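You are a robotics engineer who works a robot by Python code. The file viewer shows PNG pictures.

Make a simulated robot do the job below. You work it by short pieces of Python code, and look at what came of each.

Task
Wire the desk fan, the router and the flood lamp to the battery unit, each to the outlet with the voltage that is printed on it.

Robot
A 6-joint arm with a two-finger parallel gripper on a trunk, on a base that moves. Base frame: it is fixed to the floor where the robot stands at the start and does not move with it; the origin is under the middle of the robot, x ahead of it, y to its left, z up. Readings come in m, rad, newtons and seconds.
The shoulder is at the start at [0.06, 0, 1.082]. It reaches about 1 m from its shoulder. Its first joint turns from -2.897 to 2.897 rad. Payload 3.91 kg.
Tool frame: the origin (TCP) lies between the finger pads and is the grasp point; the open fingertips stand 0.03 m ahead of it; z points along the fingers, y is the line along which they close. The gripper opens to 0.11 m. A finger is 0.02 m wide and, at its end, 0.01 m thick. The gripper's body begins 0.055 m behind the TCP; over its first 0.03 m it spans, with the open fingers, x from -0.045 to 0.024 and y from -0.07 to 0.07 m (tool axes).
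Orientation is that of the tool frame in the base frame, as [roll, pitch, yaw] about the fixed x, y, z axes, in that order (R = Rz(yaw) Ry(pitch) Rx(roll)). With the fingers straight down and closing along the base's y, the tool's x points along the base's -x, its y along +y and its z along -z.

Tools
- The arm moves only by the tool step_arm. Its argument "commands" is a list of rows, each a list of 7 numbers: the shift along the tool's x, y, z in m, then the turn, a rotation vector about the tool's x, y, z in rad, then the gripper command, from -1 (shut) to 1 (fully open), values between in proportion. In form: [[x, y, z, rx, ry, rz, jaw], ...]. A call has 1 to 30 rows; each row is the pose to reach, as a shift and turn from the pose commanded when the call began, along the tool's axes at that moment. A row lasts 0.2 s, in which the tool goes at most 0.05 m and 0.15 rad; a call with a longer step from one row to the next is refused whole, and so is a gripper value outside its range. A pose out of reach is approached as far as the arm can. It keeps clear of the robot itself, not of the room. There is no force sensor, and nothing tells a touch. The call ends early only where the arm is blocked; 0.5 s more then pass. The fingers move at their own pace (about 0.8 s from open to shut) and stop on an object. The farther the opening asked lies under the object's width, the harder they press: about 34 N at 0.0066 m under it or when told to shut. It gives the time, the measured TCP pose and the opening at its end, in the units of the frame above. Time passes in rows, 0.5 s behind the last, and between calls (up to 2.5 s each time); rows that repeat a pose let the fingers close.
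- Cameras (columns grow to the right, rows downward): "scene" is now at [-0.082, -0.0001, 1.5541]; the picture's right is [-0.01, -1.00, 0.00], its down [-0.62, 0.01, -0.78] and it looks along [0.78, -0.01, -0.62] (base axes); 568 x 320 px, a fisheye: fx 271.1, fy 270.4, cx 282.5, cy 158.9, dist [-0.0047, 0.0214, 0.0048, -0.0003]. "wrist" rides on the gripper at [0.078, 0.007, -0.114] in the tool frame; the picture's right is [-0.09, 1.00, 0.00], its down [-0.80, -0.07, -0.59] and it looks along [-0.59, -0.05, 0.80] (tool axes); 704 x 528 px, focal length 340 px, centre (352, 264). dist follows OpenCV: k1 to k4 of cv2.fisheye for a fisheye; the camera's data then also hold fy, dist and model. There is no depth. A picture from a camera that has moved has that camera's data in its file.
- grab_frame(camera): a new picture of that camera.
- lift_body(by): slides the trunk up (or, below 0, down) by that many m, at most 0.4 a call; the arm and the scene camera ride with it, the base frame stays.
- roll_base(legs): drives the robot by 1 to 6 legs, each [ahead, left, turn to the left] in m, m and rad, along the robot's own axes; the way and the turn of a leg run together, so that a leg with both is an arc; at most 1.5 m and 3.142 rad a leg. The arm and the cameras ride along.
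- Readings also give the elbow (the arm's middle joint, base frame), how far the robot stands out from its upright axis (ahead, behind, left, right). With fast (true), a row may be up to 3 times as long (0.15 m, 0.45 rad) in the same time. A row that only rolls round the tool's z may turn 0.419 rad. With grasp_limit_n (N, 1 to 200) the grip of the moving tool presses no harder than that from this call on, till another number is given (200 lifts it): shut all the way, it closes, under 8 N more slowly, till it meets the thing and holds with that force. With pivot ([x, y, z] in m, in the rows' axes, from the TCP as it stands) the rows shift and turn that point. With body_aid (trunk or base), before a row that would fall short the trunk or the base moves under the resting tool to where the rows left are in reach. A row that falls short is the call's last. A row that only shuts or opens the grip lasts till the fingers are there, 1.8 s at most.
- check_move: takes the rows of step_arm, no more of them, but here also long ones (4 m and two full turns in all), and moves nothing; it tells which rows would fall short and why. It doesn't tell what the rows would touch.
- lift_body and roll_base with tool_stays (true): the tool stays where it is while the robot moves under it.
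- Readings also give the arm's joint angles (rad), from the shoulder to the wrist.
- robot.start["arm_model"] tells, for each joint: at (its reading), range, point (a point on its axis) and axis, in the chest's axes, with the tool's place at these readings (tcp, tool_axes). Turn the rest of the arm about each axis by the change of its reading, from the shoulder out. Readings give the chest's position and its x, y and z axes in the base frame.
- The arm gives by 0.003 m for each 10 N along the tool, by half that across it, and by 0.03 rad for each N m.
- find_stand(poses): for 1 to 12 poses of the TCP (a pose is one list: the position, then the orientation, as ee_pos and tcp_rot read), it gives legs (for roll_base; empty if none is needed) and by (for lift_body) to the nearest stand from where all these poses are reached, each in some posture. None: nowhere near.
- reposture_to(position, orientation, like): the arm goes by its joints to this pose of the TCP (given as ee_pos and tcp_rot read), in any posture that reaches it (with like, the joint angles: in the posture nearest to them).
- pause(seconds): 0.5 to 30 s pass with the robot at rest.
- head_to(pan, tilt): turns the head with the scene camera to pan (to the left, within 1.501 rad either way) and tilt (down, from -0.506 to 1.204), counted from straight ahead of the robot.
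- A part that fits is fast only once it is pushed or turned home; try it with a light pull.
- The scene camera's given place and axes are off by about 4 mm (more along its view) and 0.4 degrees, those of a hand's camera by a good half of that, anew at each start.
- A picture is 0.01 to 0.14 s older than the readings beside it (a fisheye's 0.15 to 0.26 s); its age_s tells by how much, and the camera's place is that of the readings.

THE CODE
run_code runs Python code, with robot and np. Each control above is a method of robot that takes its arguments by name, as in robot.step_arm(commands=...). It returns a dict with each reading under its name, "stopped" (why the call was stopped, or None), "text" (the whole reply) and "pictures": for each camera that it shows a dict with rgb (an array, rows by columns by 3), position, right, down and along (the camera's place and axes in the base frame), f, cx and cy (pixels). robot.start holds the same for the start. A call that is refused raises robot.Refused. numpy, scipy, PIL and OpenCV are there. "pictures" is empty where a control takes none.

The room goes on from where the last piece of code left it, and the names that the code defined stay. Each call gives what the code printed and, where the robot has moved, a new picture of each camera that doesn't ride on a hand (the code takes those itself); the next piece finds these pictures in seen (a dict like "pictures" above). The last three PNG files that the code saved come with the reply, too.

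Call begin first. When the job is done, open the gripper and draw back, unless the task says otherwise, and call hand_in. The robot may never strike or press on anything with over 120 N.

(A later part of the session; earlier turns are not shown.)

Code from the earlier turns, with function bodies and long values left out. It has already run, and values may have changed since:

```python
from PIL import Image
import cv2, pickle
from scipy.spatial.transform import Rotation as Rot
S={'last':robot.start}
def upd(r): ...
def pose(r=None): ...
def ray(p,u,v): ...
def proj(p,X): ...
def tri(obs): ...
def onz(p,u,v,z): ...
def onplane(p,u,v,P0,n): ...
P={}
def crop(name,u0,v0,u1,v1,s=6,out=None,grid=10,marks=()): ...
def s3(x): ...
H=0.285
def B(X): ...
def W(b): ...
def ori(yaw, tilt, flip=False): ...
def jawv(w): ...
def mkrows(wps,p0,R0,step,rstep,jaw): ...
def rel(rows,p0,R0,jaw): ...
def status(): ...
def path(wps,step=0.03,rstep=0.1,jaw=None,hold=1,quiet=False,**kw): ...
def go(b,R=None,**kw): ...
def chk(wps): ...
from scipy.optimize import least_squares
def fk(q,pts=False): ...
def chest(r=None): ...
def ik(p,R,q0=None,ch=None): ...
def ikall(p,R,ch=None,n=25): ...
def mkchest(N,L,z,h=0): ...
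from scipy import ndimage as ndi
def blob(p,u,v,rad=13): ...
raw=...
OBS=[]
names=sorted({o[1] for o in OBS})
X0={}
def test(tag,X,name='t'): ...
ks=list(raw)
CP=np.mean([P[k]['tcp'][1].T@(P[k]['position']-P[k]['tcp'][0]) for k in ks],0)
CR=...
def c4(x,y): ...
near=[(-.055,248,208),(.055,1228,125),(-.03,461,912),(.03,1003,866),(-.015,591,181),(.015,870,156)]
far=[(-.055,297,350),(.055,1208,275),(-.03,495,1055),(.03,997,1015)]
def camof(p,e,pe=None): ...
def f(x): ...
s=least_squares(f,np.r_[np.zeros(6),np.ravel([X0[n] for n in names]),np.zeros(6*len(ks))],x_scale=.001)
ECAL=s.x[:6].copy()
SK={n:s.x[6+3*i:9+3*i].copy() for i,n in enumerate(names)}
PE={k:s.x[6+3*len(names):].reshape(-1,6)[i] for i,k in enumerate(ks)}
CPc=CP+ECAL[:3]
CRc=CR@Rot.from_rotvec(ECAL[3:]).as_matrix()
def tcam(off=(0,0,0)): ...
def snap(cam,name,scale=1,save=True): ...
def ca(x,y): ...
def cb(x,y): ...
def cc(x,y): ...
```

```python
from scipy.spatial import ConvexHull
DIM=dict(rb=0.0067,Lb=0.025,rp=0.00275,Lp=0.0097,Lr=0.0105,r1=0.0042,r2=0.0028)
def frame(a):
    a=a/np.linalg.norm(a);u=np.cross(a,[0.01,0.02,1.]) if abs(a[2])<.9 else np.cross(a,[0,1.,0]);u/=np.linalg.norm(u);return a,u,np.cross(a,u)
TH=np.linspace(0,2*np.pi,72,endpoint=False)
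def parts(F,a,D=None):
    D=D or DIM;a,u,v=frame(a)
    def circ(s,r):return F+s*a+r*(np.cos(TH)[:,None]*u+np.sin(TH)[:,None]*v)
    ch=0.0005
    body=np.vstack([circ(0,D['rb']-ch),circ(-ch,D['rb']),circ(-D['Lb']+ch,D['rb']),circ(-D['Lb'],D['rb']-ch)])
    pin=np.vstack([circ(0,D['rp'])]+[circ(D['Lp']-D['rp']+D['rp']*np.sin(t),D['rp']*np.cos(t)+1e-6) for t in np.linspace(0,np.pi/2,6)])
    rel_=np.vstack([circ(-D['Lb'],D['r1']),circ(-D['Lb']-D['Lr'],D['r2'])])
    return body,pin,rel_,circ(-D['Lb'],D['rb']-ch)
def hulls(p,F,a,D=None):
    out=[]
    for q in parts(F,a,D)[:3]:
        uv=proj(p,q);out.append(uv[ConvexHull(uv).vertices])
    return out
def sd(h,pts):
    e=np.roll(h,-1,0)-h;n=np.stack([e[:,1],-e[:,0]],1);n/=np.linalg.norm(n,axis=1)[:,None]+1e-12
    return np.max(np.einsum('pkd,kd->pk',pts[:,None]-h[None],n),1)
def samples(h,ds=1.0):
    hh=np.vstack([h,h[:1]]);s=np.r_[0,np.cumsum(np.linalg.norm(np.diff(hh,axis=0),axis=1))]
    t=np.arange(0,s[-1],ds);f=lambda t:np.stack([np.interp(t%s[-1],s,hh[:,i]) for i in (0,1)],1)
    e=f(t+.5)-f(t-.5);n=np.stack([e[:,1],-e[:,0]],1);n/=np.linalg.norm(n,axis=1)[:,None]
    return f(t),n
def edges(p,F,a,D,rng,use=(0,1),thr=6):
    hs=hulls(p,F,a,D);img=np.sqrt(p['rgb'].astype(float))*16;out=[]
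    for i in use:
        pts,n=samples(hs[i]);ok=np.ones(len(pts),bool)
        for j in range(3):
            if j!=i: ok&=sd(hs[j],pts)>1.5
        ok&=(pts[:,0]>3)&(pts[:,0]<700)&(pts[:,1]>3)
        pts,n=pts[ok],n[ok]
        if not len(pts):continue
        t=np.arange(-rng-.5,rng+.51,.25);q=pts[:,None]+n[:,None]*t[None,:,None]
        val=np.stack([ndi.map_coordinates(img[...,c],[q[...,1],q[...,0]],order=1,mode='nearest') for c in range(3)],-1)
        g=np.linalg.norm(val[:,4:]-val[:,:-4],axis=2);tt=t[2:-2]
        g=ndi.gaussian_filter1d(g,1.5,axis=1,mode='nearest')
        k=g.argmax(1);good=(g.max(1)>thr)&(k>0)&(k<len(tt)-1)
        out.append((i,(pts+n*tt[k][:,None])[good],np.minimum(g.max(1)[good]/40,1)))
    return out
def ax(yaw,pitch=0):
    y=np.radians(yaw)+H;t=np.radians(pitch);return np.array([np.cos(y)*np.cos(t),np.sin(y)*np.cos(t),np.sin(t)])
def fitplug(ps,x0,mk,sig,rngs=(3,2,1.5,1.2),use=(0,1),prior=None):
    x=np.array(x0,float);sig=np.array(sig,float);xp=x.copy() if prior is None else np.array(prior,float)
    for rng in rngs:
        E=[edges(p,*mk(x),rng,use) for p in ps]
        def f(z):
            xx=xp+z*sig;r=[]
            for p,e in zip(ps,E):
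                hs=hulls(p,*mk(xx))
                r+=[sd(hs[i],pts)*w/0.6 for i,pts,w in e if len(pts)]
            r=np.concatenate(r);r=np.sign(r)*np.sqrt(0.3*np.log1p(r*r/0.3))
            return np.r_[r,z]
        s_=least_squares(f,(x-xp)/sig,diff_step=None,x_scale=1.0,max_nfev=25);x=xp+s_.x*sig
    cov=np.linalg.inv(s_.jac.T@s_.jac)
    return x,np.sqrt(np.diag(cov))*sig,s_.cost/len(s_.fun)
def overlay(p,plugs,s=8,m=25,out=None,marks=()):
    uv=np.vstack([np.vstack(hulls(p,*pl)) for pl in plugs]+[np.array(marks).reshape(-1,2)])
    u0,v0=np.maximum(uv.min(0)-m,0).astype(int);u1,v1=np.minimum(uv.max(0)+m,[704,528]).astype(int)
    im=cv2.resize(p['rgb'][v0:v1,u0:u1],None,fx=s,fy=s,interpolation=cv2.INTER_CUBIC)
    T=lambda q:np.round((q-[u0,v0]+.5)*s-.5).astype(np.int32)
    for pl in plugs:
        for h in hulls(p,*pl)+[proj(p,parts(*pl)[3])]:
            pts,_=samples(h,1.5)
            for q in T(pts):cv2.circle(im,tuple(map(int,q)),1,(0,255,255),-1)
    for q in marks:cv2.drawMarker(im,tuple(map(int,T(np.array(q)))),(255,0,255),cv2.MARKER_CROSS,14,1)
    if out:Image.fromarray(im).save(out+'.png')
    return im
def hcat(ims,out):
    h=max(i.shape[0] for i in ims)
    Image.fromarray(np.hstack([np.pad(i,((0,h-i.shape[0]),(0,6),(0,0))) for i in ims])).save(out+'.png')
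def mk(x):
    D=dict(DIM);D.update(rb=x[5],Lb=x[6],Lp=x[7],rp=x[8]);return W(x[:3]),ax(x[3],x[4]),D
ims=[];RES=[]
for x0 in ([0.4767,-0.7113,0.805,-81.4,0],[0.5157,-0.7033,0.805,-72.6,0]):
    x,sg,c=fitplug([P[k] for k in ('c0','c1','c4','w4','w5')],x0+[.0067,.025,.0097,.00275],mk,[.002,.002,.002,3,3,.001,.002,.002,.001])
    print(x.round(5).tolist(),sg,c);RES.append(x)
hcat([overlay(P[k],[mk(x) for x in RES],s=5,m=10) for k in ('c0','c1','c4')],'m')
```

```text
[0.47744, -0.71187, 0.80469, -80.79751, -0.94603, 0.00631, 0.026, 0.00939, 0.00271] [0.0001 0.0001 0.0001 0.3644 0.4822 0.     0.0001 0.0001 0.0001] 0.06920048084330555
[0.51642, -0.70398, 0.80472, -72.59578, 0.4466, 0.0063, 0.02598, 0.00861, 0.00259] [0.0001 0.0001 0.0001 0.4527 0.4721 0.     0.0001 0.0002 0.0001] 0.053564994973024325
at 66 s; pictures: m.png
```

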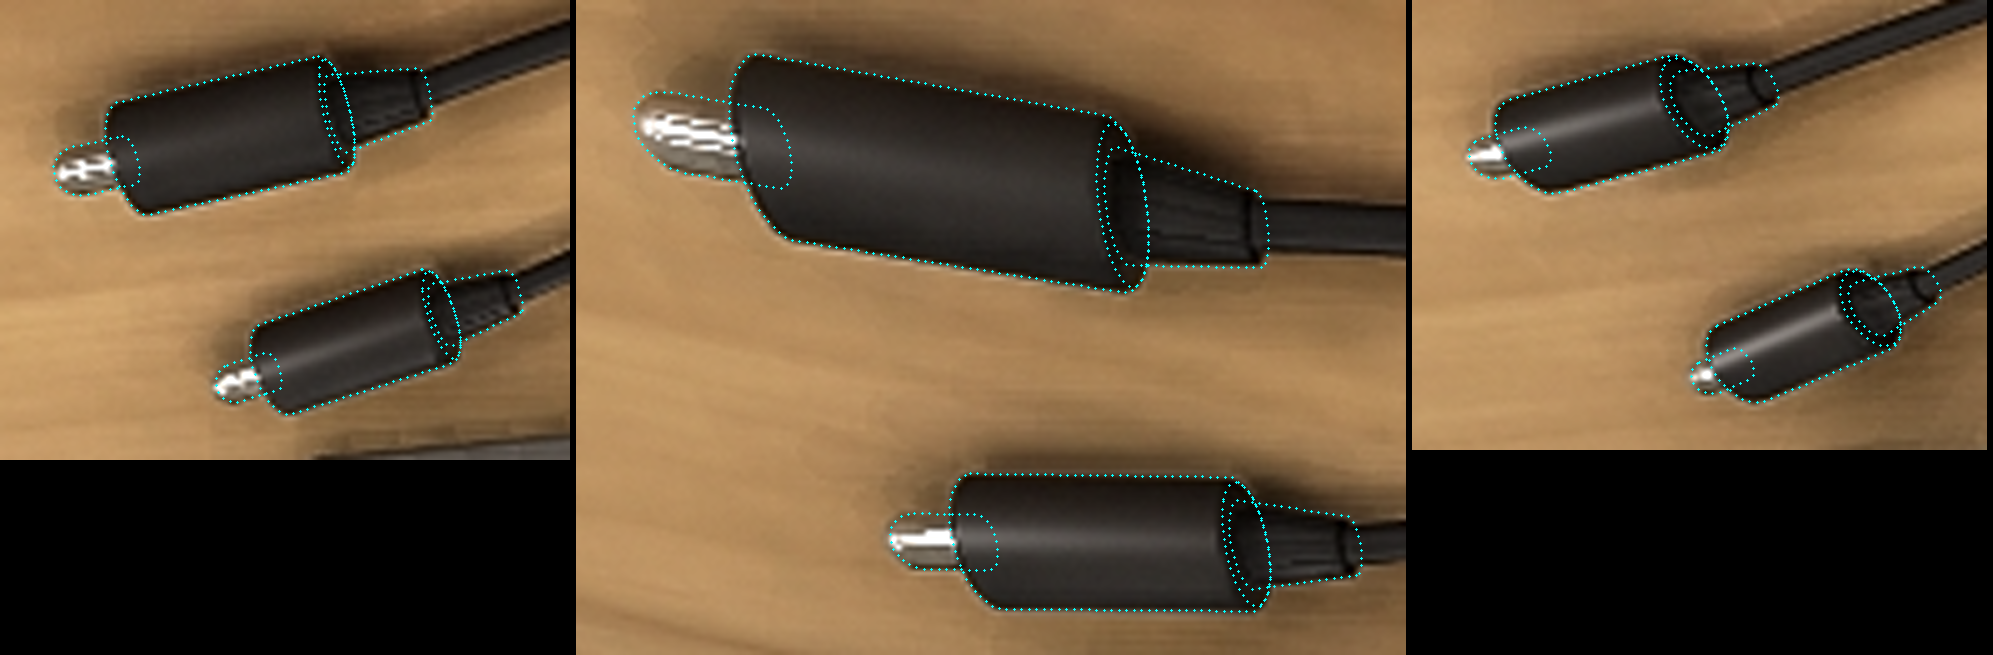

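```python
DIM.update(rb=0.0064,Lb=0.026,Lp=0.0094,rp=0.0027)
ZP=0.8047
def meas():
    p=snap('wrist','m_',save=False);t,R=pose()
    return (2*p['tcp'][0]+t)/3,p['tcp'][1],p
S['bias']=np.zeros(3)
def goto(b,R=None,n=2,tol=0.0008,quiet=False,**kw):
    # closed-loop: b is the wanted measured TCP place in the bench frame
    b=np.asarray(b,float)
    for i in range(n+1):
        go(b-S['bias'],R,quiet=True,**kw)
        if S['cmd'] is None:return
        t,Rm,p=meas();e=B(t)-b
        if np.abs(e).max()<tol or i==n:break
        S['bias']=np.clip(S['bias']+0.85*e,-.008,.008)
    if not quiet:print('at',B(t),'err',(e*1000).round(1),'bias',(S['bias']*1000).round(1),'grip',S['last']['grip_width'],'q',S['last']['joint angles'])
    return p
def joints(b,R):
    q,e=ik(W(b),R);c,C=chest();J=fk(q,True)
    print('q',q.round(2),'e %.4f'%e,'elbow',B(c+C@J[3]).round(3),'wrist',B(c+C@J[5]).round(3),'j6 hub',B(c+C@(J[5]+0.065*(Rot.from_rotvec([0,0,0]).as_matrix()@(np.cross(J[5]-J[4],J[6]-J[5])*0)))).round(3))
def fwd(yaw):return np.array([np.cos(np.radians(yaw)),np.sin(np.radians(yaw)),0])
TILT=30;ZG=0.7982+0.0305+0.0008
Cb=np.array([0.47744,-0.71187,0])-0.013*fwd(-80.8)
g=Cb-0.0085*fwd(-50)+[-0.001,0,ZG];print(g)
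joints(g,ori(-50,30))
go([0.45,-0.66,0.90],ori(-50,30),jaw=jawv(0.033))
p=goto(g+[0,0,0.025]);P['h']=p
def mkt(x):return W([x[0],x[1],x[2]]),ax(x[3],x[4]),DIM
x,sg,c=fitplug([p],[0.47744,-0.71187,ZP,-80.8,0],mkt,[.003,.003,.0005,4,1]);print(x,sg,c)
overlay(p,[mkt(x)],s=6,m=60,out='a');Image.fromarray(p['rgb']).save('w.png')
```

```text
[ 0.4689 -0.6925  0.8295]
q [ 0.36  0.55  0.    1.23 -0.32  0.93  0.66] e 0.0000 elbow [ 0.098 -0.438  1.108] wrist [ 0.403 -0.614  1.007] j6 hub [ 0.403 -0.614  1.007]
TCP(b) [ 0.4515 -0.6632  0.897 ] tilt 30.0 yaw -50.1 grip 0.0329 q [0.314, 0.447, 0.0, 1.176, -0.305, 1.087, 0.653] stop None
  err mm [ 1.5 -3.2 -3. ] rot [-0.0021  0.0006  0.0025]
at [ 0.4688 -0.6926  0.8551] err [-0.1 -0.1  0.6] bias [ 0.2  1.2 -1. ] grip 0.0329 q [0.36, 0.531, 0.0, 1.178, -0.3, 0.99, 0.632]
[  0.4778  -0.7114   0.8044 -81.5562   0.2065] [0.0002 0.0004 0.0003 0.4361 0.6048] 0.03245742196661966
at 70 s; pictures: scene, a.png, w.png
```

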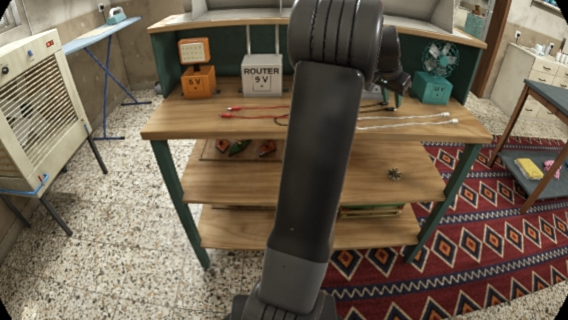

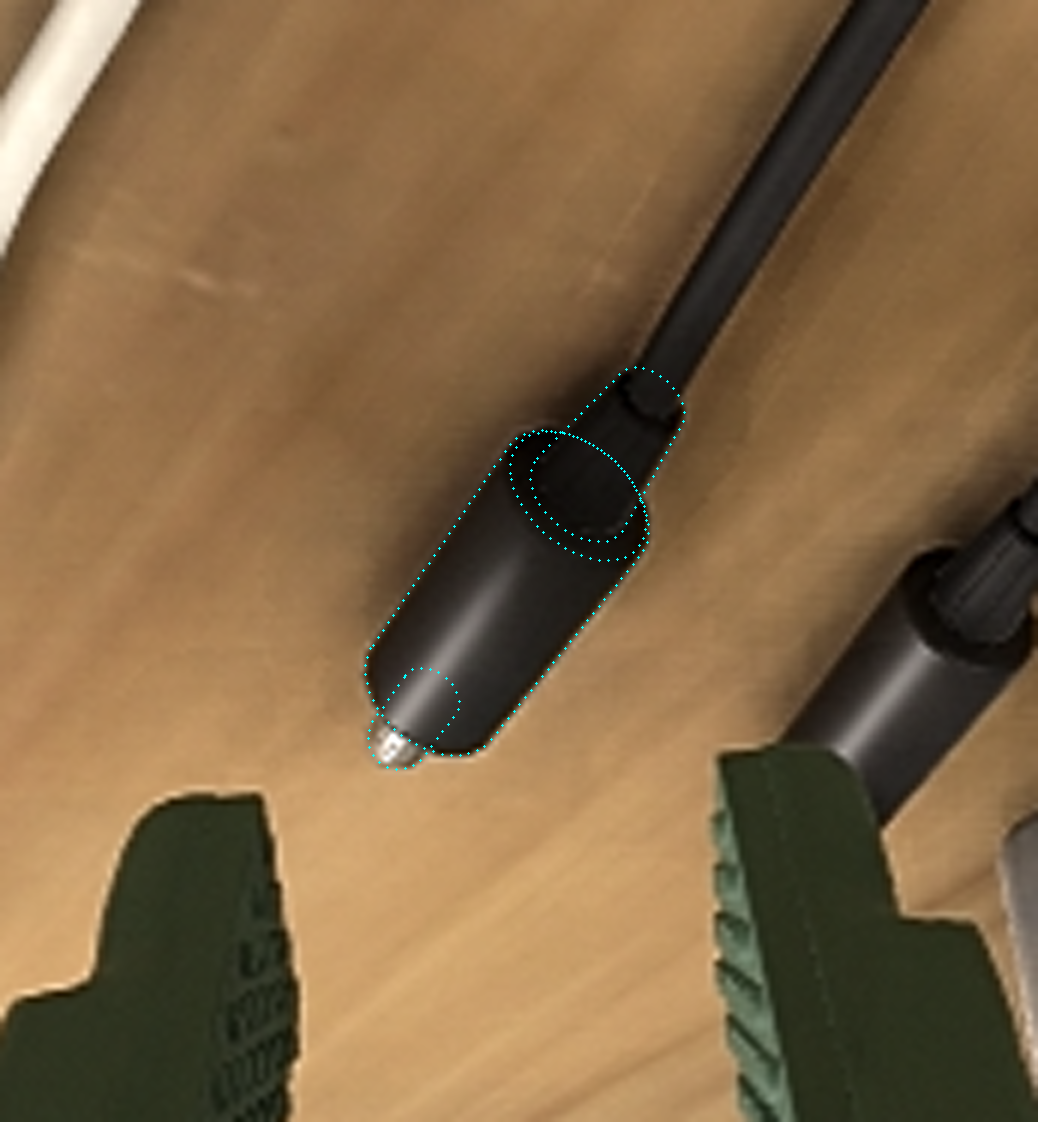

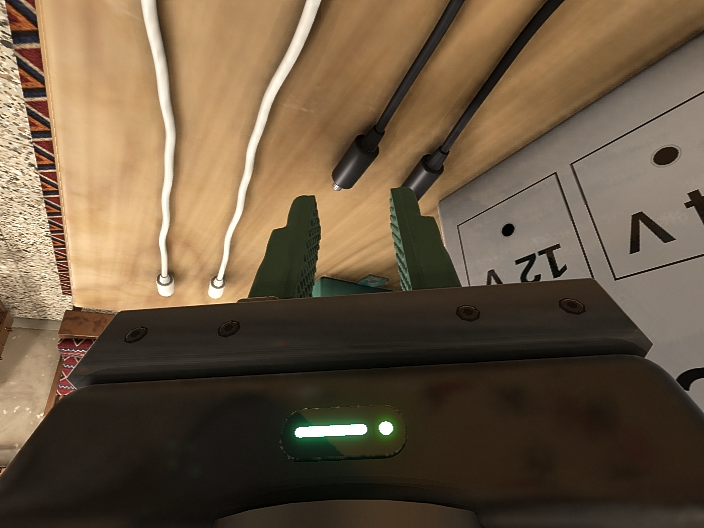

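```python
p=goto(g+[0,0,0.006],step=0.008)
p=goto(g,step=0.003);P['h1']=p
go(B(S['cmd'][0]),jaw=-1,hold=8,grasp_limit_n=15)
p=snap('wrist','h2')
crop('h1',260,130,460,300,4,'a');crop('h2',260,130,460,300,4,'b')
```

```text
at [ 0.4682 -0.693   0.8357] err [-0.7 -0.5  0.2] bias [ 0.8 -0.6 -1.7] grip 0.0329 q [0.36, 0.541, 0.0, 1.22, -0.311, 0.941, 0.649]
at [ 0.4698 -0.693   0.8312] err [ 0.9 -0.5  1.7] bias [ 1.5 -2.2  0.6] grip 0.0333 q [0.358, 0.545, 0.0, 1.232, -0.323, 0.922, 0.661]
TCP(b) [ 0.4683 -0.6941  0.8312] tilt 30.4 yaw -50.2 grip 0.012 q [0.358, 0.545, 0.0, 1.232, -0.319, 0.927, 0.661] stop None
  err mm [ 0.9 -3.7  2.3] rot [ 0.0014 -0.0064  0.0034]
at 77 s; pictures: scene, h2.png, a.png, b.png
```

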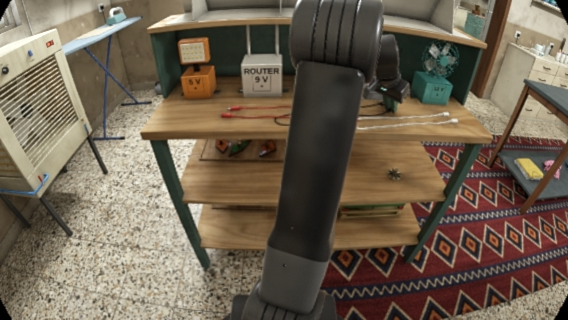

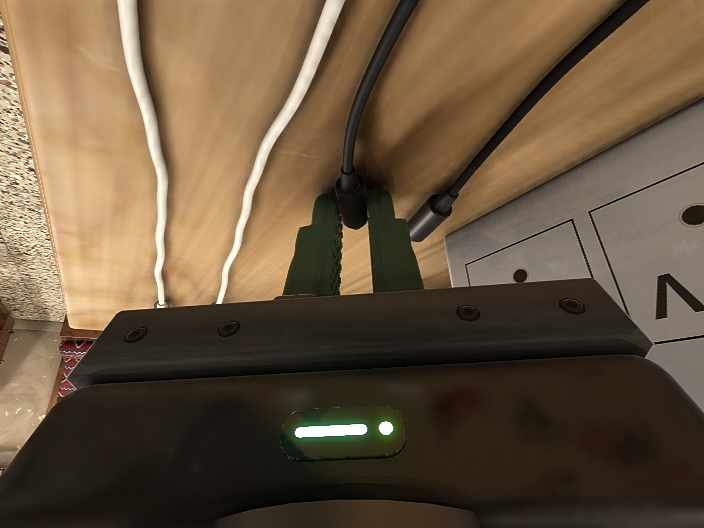

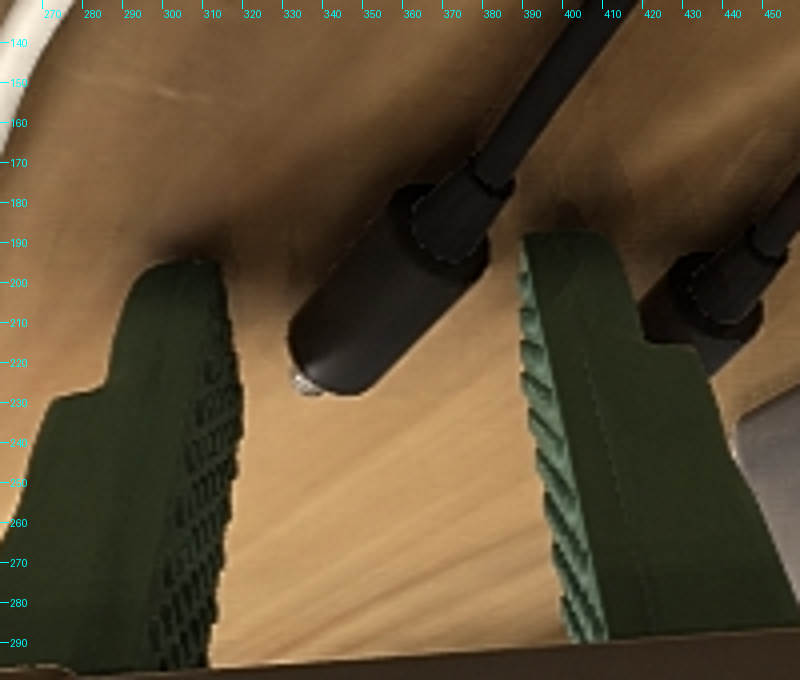

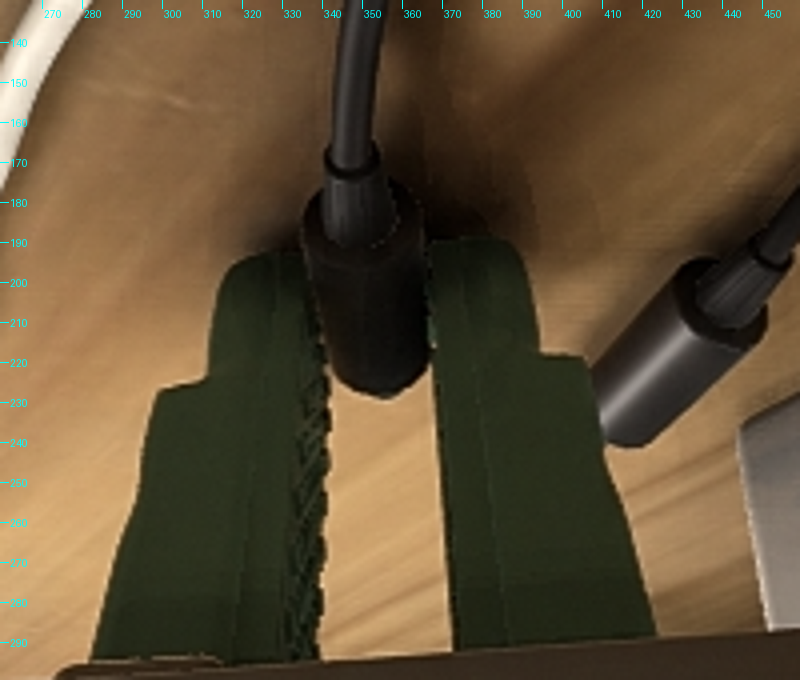

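```python
G=ori(0,30).T@Rot.from_euler('z',H).as_matrix()   # grip frame (fwd,left,up) -> tool frame
def gax(yaw,pitch):
    y,t=np.radians([yaw,pitch]);return np.array([np.cos(y)*np.cos(t),np.sin(y)*np.cos(t),np.sin(t)])
def mkh(x):return G@x[:3],G@gax(x[3],x[4]),DIM
def intool(p):
    q=tcam();q['rgb']=p['rgb'];return q
p=P['h2'];h=ZP-p['tcp'][0][2];print(h)
x,sg,c=fitplug([intool(p)],[0.021,0,h,0,0],mkh,[.004,.001,.0005,3,1.5],use=(0,2));print(x,sg,c)
x2,sg,c=fitplug([intool(p)],x,mkh,[.006,.001,.004,3,5],use=(0,2));print(x2,sg,c)
hcat([overlay(intool(p),[mkh(x)],s=10,m=15),overlay(intool(p),[mkh(x2)],s=10,m=15)],'m')
```

```text
-0.025680925562157286
[ 0.0182 -0.0008 -0.0261 -0.1705 -0.8383] [0.0006 0.0001 0.0003 0.2186 0.6106] 0.1026683107609489
[ 0.0185 -0.0008 -0.0266 -0.1102 -1.2178] [0.0009 0.0001 0.0005 0.215  0.7355] 0.09678451825678352
at 77 s; pictures: m.png
```

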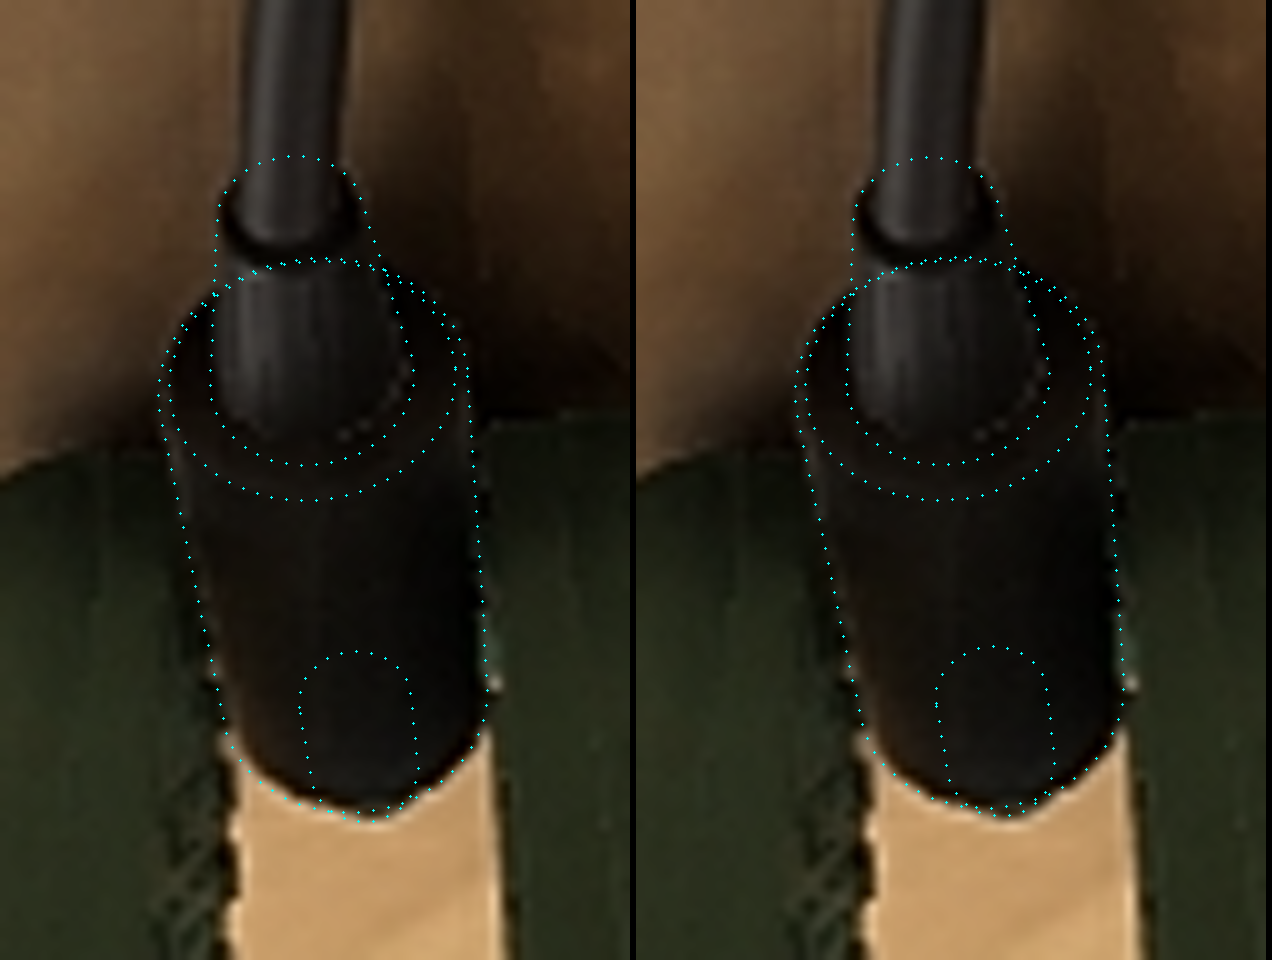

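```python
def nudge(d,**kw):
    return go(B(S['cmd'][0])+np.asarray(d,float),**kw)
nudge([0,0,0],jaw=jawv(0.017),hold=4,quiet=True)
nudge([0,0,0.002],hold=1,quiet=True)
nudge(-0.007*fwd(-50),step=0.003,hold=1,quiet=True)
nudge([0,0,-0.002],hold=1)
p=snap('wrist','h1',save=False);h=ZP-p['tcp'][0][2];print(h)
x,sg,c=fitplug([intool(p)],[0.025,0,h,0,0],mkh,[.004,.002,.0005,6,1.5],use=(0,2));print(x,sg,c)
hcat([overlay(intool(p),[mkh(x)],s=10,m=15)],'m')
```

```text
TCP(b) [ 0.4641 -0.6877  0.8309] tilt 30.5 yaw -50.2 grip 0.0173 q [0.349, 0.529, 0.0, 1.257, -0.332, 0.918, 0.681] stop None
  err mm [ 1.1 -2.7  2. ] rot [ 0.0026 -0.0094  0.0034]
-0.026158740692635574
[ 0.0232 -0.0011 -0.0262 -2.8961  0.3532] [0.001  0.0002 0.0005 0.5453 1.1865] 0.03819671062599815
at 80 s; pictures: scene, m.png
```

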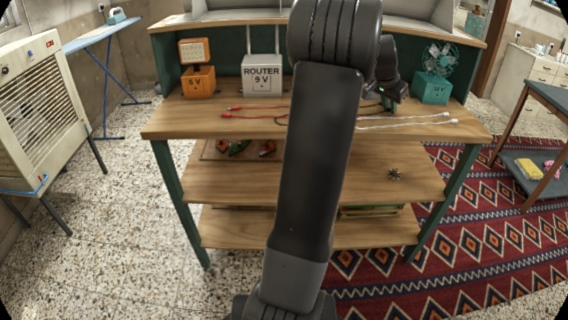

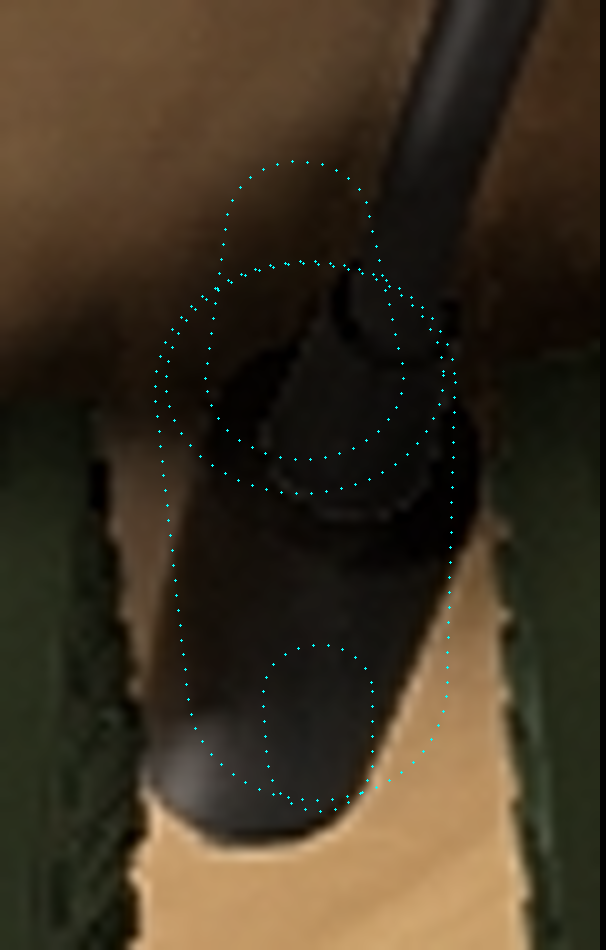

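```python
def score(p,F,a,D=DIM,use=(0,2)):
    hs=hulls(p,F,a,D);img=np.sqrt(p['rgb'].astype(float))*16;tot=[]
    for i in use:
        pts,n=samples(hs[i]);ok=np.ones(len(pts),bool)
        for j in (0,2):
            if j!=i: ok&=sd(hs[j],pts)>1
        pts,n=pts[ok],n[ok]
        g=lambda q:np.stack([ndi.map_coordinates(img[...,c],[q[:,1],q[:,0]],order=1,mode='nearest') for c in range(3)],-1)
        tot.append(np.sqrt(np.linalg.norm(g(pts+n)-g(pts-n),axis=1)))
    return np.concatenate(tot).mean()
def search(p,x0,mk,spread,n=300,use=(0,2)):
    rs=np.random.RandomState(1);x0=np.array(x0,float);spread=np.array(spread,float)
    xs=x0+rs.uniform(-1,1,(n,len(x0)))*spread
    for it in range(4):
        sc=np.array([score(p,*mk(x),use=use) for x in xs]);o=np.argsort(-sc)[:10]
        if it==3:return xs[o[0]]
        xs=np.vstack([xs[o],np.repeat(xs[o],12,0)+rs.normal(size=(120,len(x0)))*spread*0.2/(it+1)])
x=search(intool(p),[0.026,-0.001,h,-8,0],mkh,[.006,.004,0,14,0])
x,sg,c=fitplug([intool(p)],x,mkh,[.004,.002,.0005,6,1.5],use=(0,2),rngs=(1.5,1.2));print(x,sg,c)
hcat([overlay(intool(p),[mkh(x)],s=10,m=15)],'m')
```

```text
[  0.0287  -0.005   -0.0269 -14.8643  -0.7358] [0.0007 0.0001 0.0004 0.3204 0.7061] 0.09211420427813
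at 80 s; pictures: m.png
```

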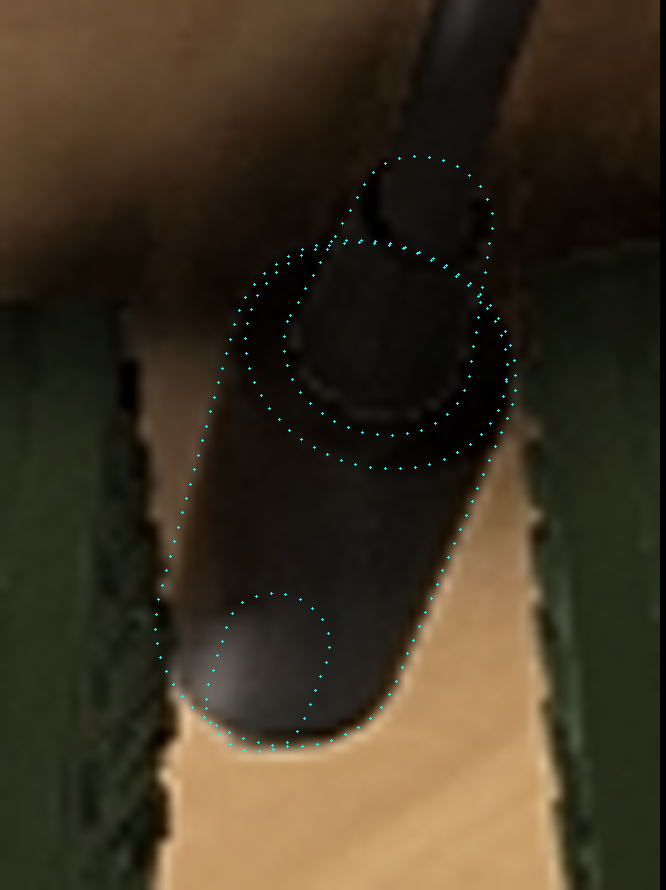

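```python
nudge([0,0,0.0005],jaw=-1,hold=8,grasp_limit_n=40)
p=snap('wrist','h1',save=False);h=ZP-p['tcp'][0][2];print(h)
x=search(intool(p),[0.026,-0.0008,h,0,0],mkh,[.005,.001,0,4,0])
x,sg,c=fitplug([intool(p)],x,mkh,[.004,.002,.0005,6,1.5],use=(0,2),rngs=(1.5,1.2));print(x,sg,c)
im1=overlay(intool(p),[mkh(x)],s=10,m=15);XH=x
nudge([-0.005,0.005,0.04],step=0.01)
p=snap('wrist','h2')
x2,sg,c=fitplug([intool(p)],x,mkh,[.003,.002,.002,6,4],use=(0,2),rngs=(2,1.5,1.2));print(x2,sg,c)
hcat([im1,overlay(intool(p),[mkh(x2)],s=10,m=15)],'m')
```

```text
TCP(b) [ 0.4643 -0.6861  0.8308] tilt 30.4 yaw -50.2 grip 0.0114 q [0.349, 0.531, 0.0, 1.251, -0.328, 0.925, 0.677] stop None
  err mm [ 1.4 -1.1  1.4] rot [ 0.0009 -0.0064  0.0025]
-0.026229455341350905
[ 0.0309 -0.0015 -0.0263 -1.1624  1.2179] [0.0008 0.0001 0.0004 0.2907 0.8725] 0.10789058611996907
TCP(b) [ 0.4593 -0.6823  0.869 ] tilt 30.0 yaw -50.2 grip 0.0114 q [0.344, 0.496, 0.0, 1.192, -0.305, 1.023, 0.644] stop None
  err mm [ 1.4 -2.3 -0.4] rot [0.0021 0.0006 0.0025]
[ 0.0328 -0.0014 -0.0273 -0.5031  2.2898] [0.0011 0.0001 0.0006 0.2642 0.8104] 0.10155564055772634
at 84 s; pictures: scene, h2.png, m.png
```

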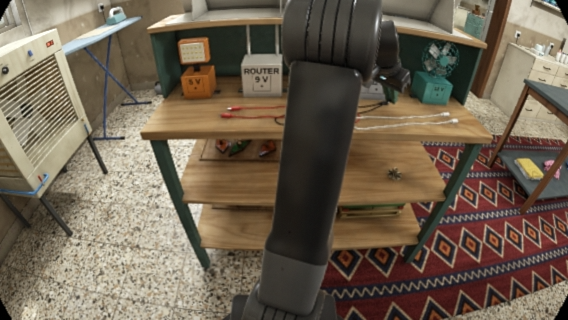

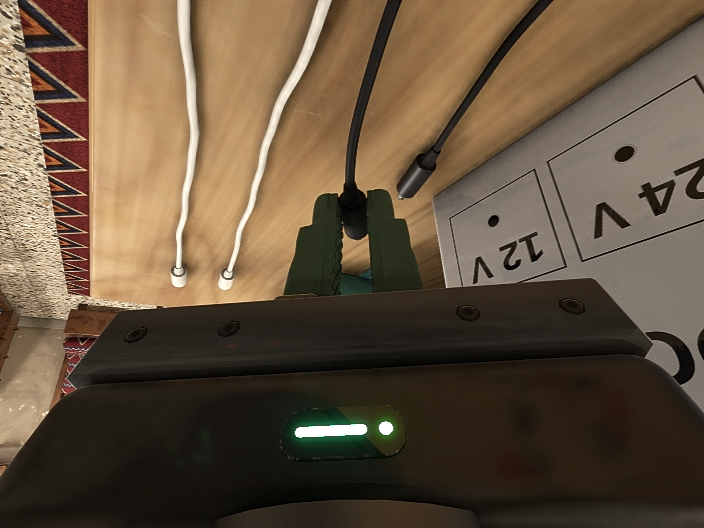

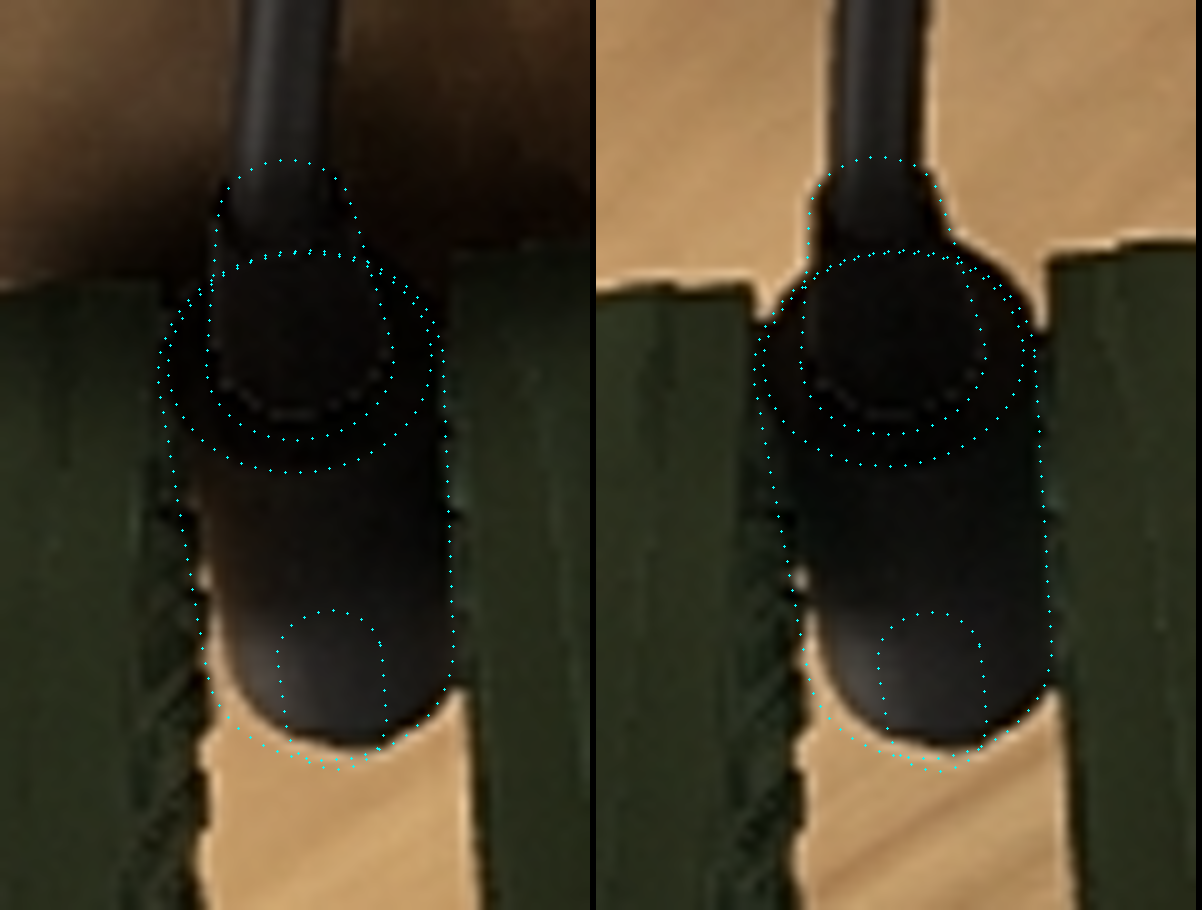

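```python
S['col']='black'
def plugness(p):
    im=p['rgb'].astype(float)
    if S['col']=='black':return -im.max(2)
    if S['col']=='white':return im[...,2]*1.0
    return 200*(im[...,0]-im[...,1])/(im[...,0]+im[...,1]+20)
def green(p):
    im=cv2.GaussianBlur(p['rgb'].astype(float),(0,0),0.8);return (im[...,1]>im[...,0]+2)&(im[...,1]>im[...,2]+2)
def mc(img,q):return ndi.map_coordinates(img,[q[...,1],q[...,0]],order=1,mode='nearest')
def prep(p):
    if p.get('pc')!=S['col']:p['pl']=plugness(p);p['gr']=green(p).astype(float);p['pc']=S['col']
def sil(p,hs,i):
    pts,n=samples(hs[i]);ok=np.ones(len(pts),bool)
    for j in range(3):
        if j!=i and (j!=1 or i==0): ok&=sd(hs[j],pts)>(1.0 if j!=1 else -0.5)
    ok&=(pts[:,0]>3)&(pts[:,0]<700)&(pts[:,1]>3)
    return pts[ok],n[ok]
def edges(p,F,a,D,rng,use=(0,1),thr=15):
    prep(p);hs=hulls(p,F,a,D);out=[]
    for i in use:
        pts,n=sil(p,hs,i)
        if not len(pts):continue
        t=np.arange(-rng-.5,rng+.51,.25);q=pts[:,None]+n[:,None]*t[None,:,None]
        val=mc(p['pl'],q);g=val[:,:-4]-val[:,4:];tt=t[2:-2]
        g=ndi.gaussian_filter1d(g,1.5,axis=1,mode='nearest')
        k=g.argmax(1);e=pts+n*tt[k][:,None]
        good=(g.max(1)>thr)&(k>0)&(k<len(tt)-1)&(mc(p['gr'],e+2*n)<.3)&(mc(p['gr'],e-1.5*n)<.5)
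        out.append((i,e[good],np.minimum(g.max(1)[good]/40,1)))
    return out
def score(p,F,a,D=DIM,use=(0,2)):
    prep(p);hs=hulls(p,F,a,D);tot=[]
    for i in use:
        pts,n=sil(p,hs,i)
        tot.append(np.sqrt(np.maximum(mc(p['pl'],pts-n)-mc(p['pl'],pts+n),0)))
    return np.concatenate(tot).mean()
q=intool(P['h2']);ims=[]
for sig in ([.004,.002,.0003,6,.5],[.004,.002,.003,6,5]):
    x=search(q,[0.029,-0.0008,-0.0262,0,0],mkh,[.004,.001,0,4,0])
    x,sg,c=fitplug([q],x,mkh,sig,use=(0,2),rngs=(2,1.5,1.2));print(x,sg,c)
    ims.append(overlay(q,[mkh(x)],s=10,m=15))
hcat(ims,'m')
```

```text
[ 0.0295 -0.0003 -0.0263  0.8623 -0.1329] [0.0005 0.0001 0.0003 0.2278 0.3766] 0.05565134342167201
[ 0.0307 -0.0004 -0.0269  0.8582  0.5359] [0.0017 0.0001 0.0008 0.2242 1.0745] 0.05294639343928456
at 84 s; pictures: m.png
```

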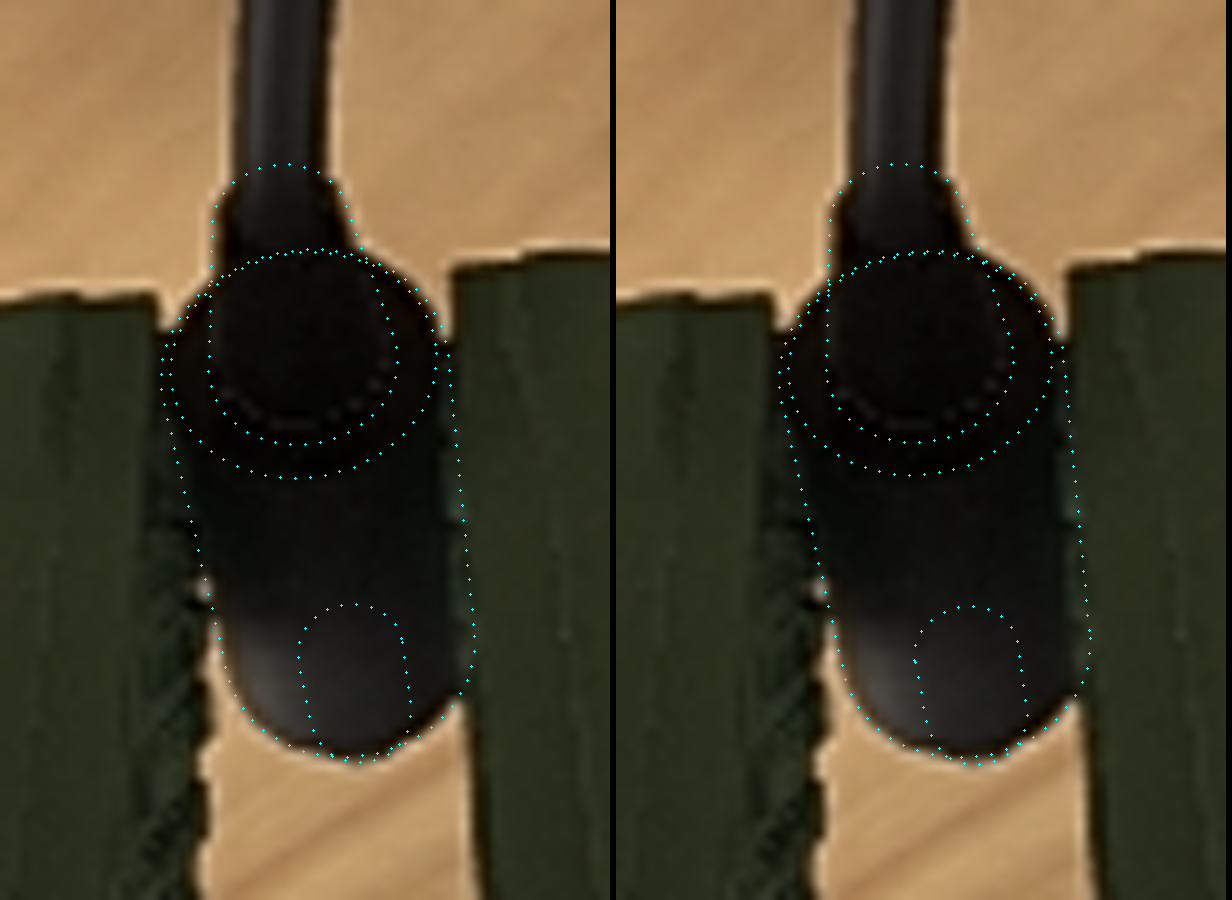

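```python
XH=np.array([0.0295,-0.0003,-0.0263,0.5,0])
path([(W([0.45,-0.60,0.885]),ori(-20,30)),(W([0.45,-0.45,0.885]),ori(0,30))],step=0.015,rstep=0.06)
snap('wrist','h1');
path([(W([0.46,-0.307,0.87]),ori(0,30))],step=0.015)
snap('wrist','h2');
```

```text
TCP(b) [ 0.4508 -0.4521  0.8813] tilt 29.9 yaw 0.2 grip 0.0114 q [0.038, 0.276, 0.0, 1.381, 0.023, 0.969, -0.038] stop None
  err mm [ 0.8 -2.1 -3.7] rot [-0.0019  0.0016 -0.0022]
TCP(b) [ 0.4588 -0.308   0.8695] tilt 29.7 yaw 0.1 grip 0.0114 q [-0.295, 0.302, 0.0, 1.422, -0.18, 0.927, 0.375] stop None
  err mm [-1.2 -1.  -0.5] rot [-0.0007  0.0046 -0.0022]
at 91 s; pictures: scene, h1.png, h2.png
```

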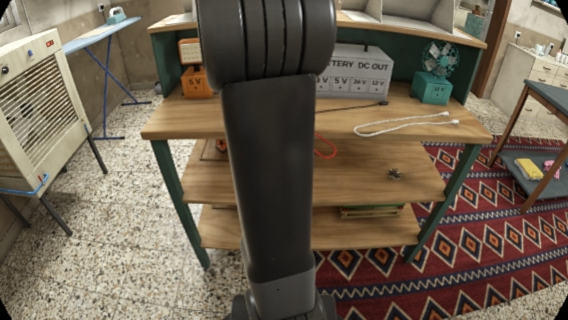

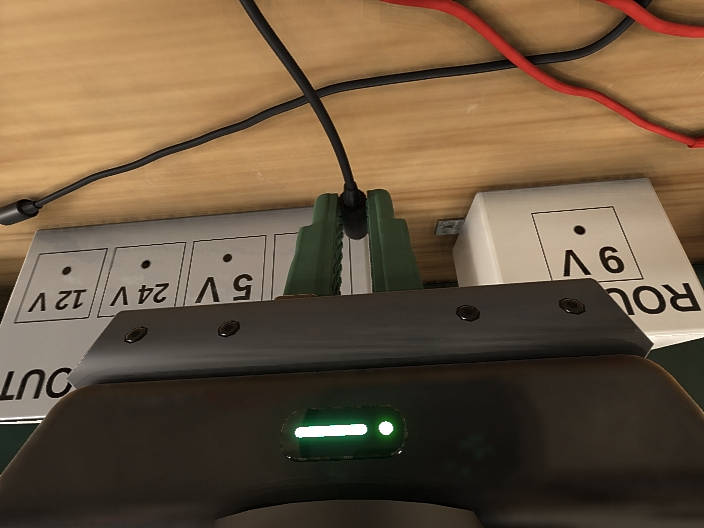

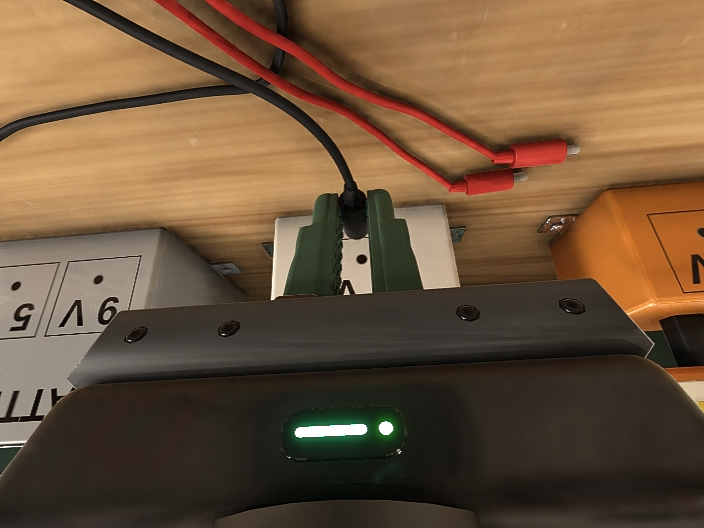

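```python
p=snap('scene','s4',save=False);crop('s4',260,60,480,200,6,'a',grid=20)
p=P['h2']
for n,(u,v) in dict(r1tip=(577,150),r1rear=(514,156),r2tip=(524,177),r2rear=(466,185),redA=(158,0),redB=(212,0),blk=(280,0),blk2=(0,135)).items():print(n,B(onz(p,u,v,0.803)))
upd(robot.pause(seconds=2));p2=snap('wrist','h3');print(np.abs(p2['rgb'].astype(int)-p['rgb'])[:200].mean())
```

```text
r1tip [ 0.4927 -0.1846  0.803 ]
r1rear [ 0.4931 -0.2182  0.803 ]
r2tip [ 0.5133 -0.2052  0.803 ]
r2rear [ 0.5166 -0.2392  0.803 ]
redA [ 0.3997 -0.3651  0.803 ]
redB [ 0.4015 -0.3478  0.803 ]
blk [ 0.4038 -0.3256  0.803 ]
blk2 [ 0.4461 -0.4709  0.803 ]
10.984940814393939
at 93 s; pictures: scene, a.png, h3.png
```

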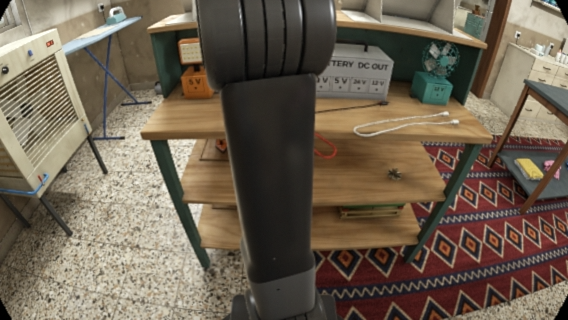

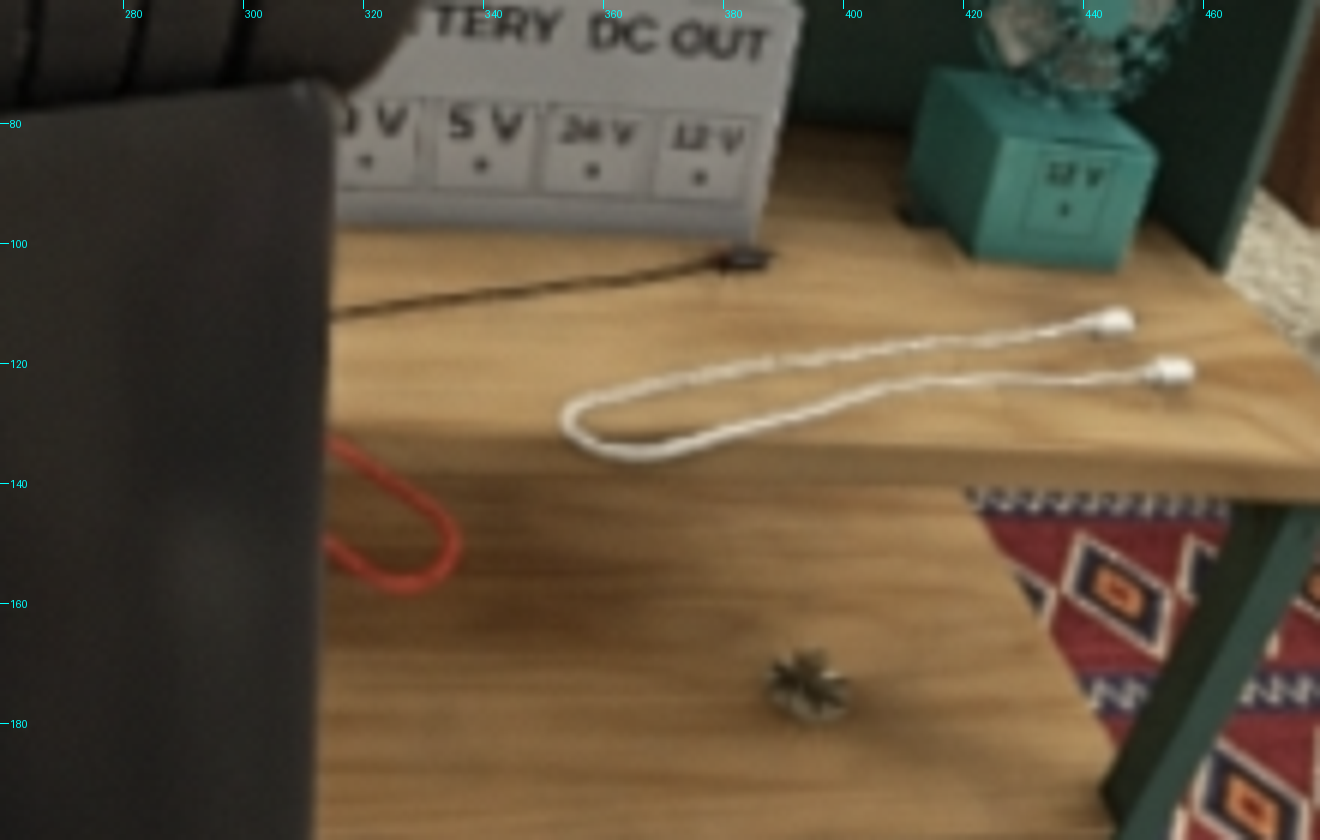

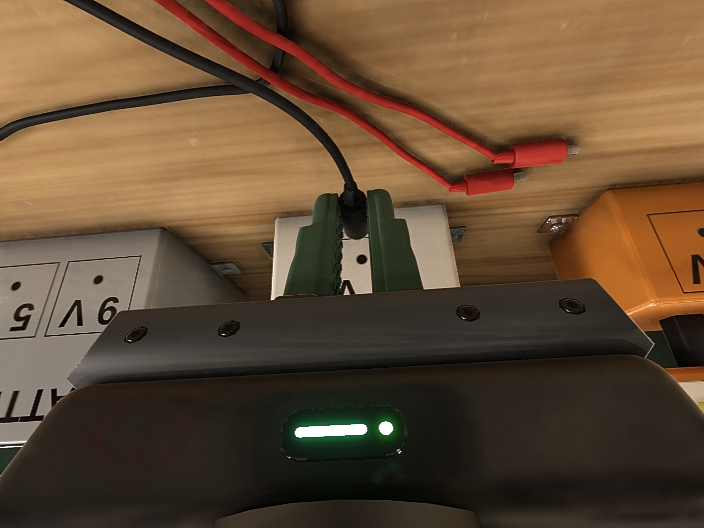

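```python
YI=0.5;NRM=ax(YI)
def tipw(p,x=None):
    x=XH if x is None else x
    F,a,D=mkh(x);t,R=p['tcp'];return t+R@(F+a*D['Lp']),R@a
def sockerr(p,name):
    X=SK[name];uv=proj(p,X);a,b,ev=blob(p,*uv,rad=8)
    Xs=onplane(p,a,b,X,NRM);T,aw=tipw(p)
    d=Xs-T;gap=d@NRM;e=B(d-gap*NRM)
    return gap,e,(a,b),ev,np.degrees([np.arctan2(B(aw)[1],B(aw)[0])-np.radians(YI),np.arcsin(aw[2])]),B(Xs)
def servo(name,gap,n=4,tol=0.0004):
    for i in range(n):
        p=snap('wrist','sv',save=False);g_,e,uv,ev,ang,Xs=sockerr(p,name)
        print('gap %.1f  lat %.1f  up %.1f'%(g_*1e3,e[1]*1e3,e[2]*1e3),'blob',np.round(uv,1),ev.round(1),'ang',ang.round(1),'sock',Xs)
        if abs(g_-gap)<.002 and np.abs(e[1:]).max()<tol:break
        if i==n-1:break
        nudge(e*0.9+B(NRM)*(g_-gap)*(abs(g_-gap)>.002),step=0.006,hold=2,quiet=True)
    return p
def refit(p,free=False):
    q=intool(p)
    x,sg,c=fitplug([q],XH,mkh,[.002,.002,.002,6,5] if free else [.002,.002,.0003,6,.5],use=(0,2),rngs=(2,1.5,1.2));print('refit',x,sg,round(c,3));return x
def show(p,name,out='m',x=None):
    q=intool(p);return overlay(q,[mkh(XH if x is None else x)],s=8,m=30,out=out,marks=[proj(p,SK[name])])
x=refit(P['h3'],True)
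p=servo('rou',0.025);p=servo('rou',0.014);x=refit(p,True);show(p,'rou');
```

```text
refit [ 0.03   -0.0005 -0.0267  0.5045  0.0338] [0.0013 0.0001 0.0007 0.2653 0.8379] 0.069
gap 39.5  lat -0.3  up -5.0 blob [361.3 258.9] [ 9.4 10.5] ang [-0.  -0.2] sock [ 0.5384 -0.3075  0.8382]
gap 23.2  lat 0.7  up 0.7 blob [361.9 256.3] [10.2 11.4] ang [-0.  -0.1] sock [ 0.5384 -0.3073  0.8385]
gap 23.3  lat 0.6  up 0.7 blob [361.7 256.3] [10.2 11.4] ang [-0.  -0.1] sock [ 0.5384 -0.3073  0.8385]
gap 22.6  lat 0.2  up -0.4 blob [360.9 254.1] [10.1 11.3] ang [ 0. -0.] sock [ 0.5384 -0.3086  0.8397]
gap 22.6  lat 0.2  up -0.4 blob [360.9 254.2] [10.1 11.3] ang [ 0. -0.] sock [ 0.5384 -0.3087  0.8397]
gap 15.6  lat -0.5  up -0.6 blob [358.9 249. ] [10.5 11.9] ang [ 0.  -0.1] sock [ 0.5384 -0.3074  0.8374]
gap 15.5  lat 0.6  up 0.6 blob [360.8 250.6] [10.6 11.9] ang [-0.  -0.1] sock [ 0.5384 -0.3072  0.8378]
gap 14.2  lat -0.4  up -0.5 blob [358.8 248. ] [10.5 11.9] ang [ 0.  -0.1] sock [ 0.5384 -0.3068  0.8385]
refit [ 0.0301 -0.0005 -0.0267  0.3524  0.1043] [0.0013 0.0001 0.0007 0.2676 0.8298] 0.05
at 98 s; pictures: scene, m.png
```

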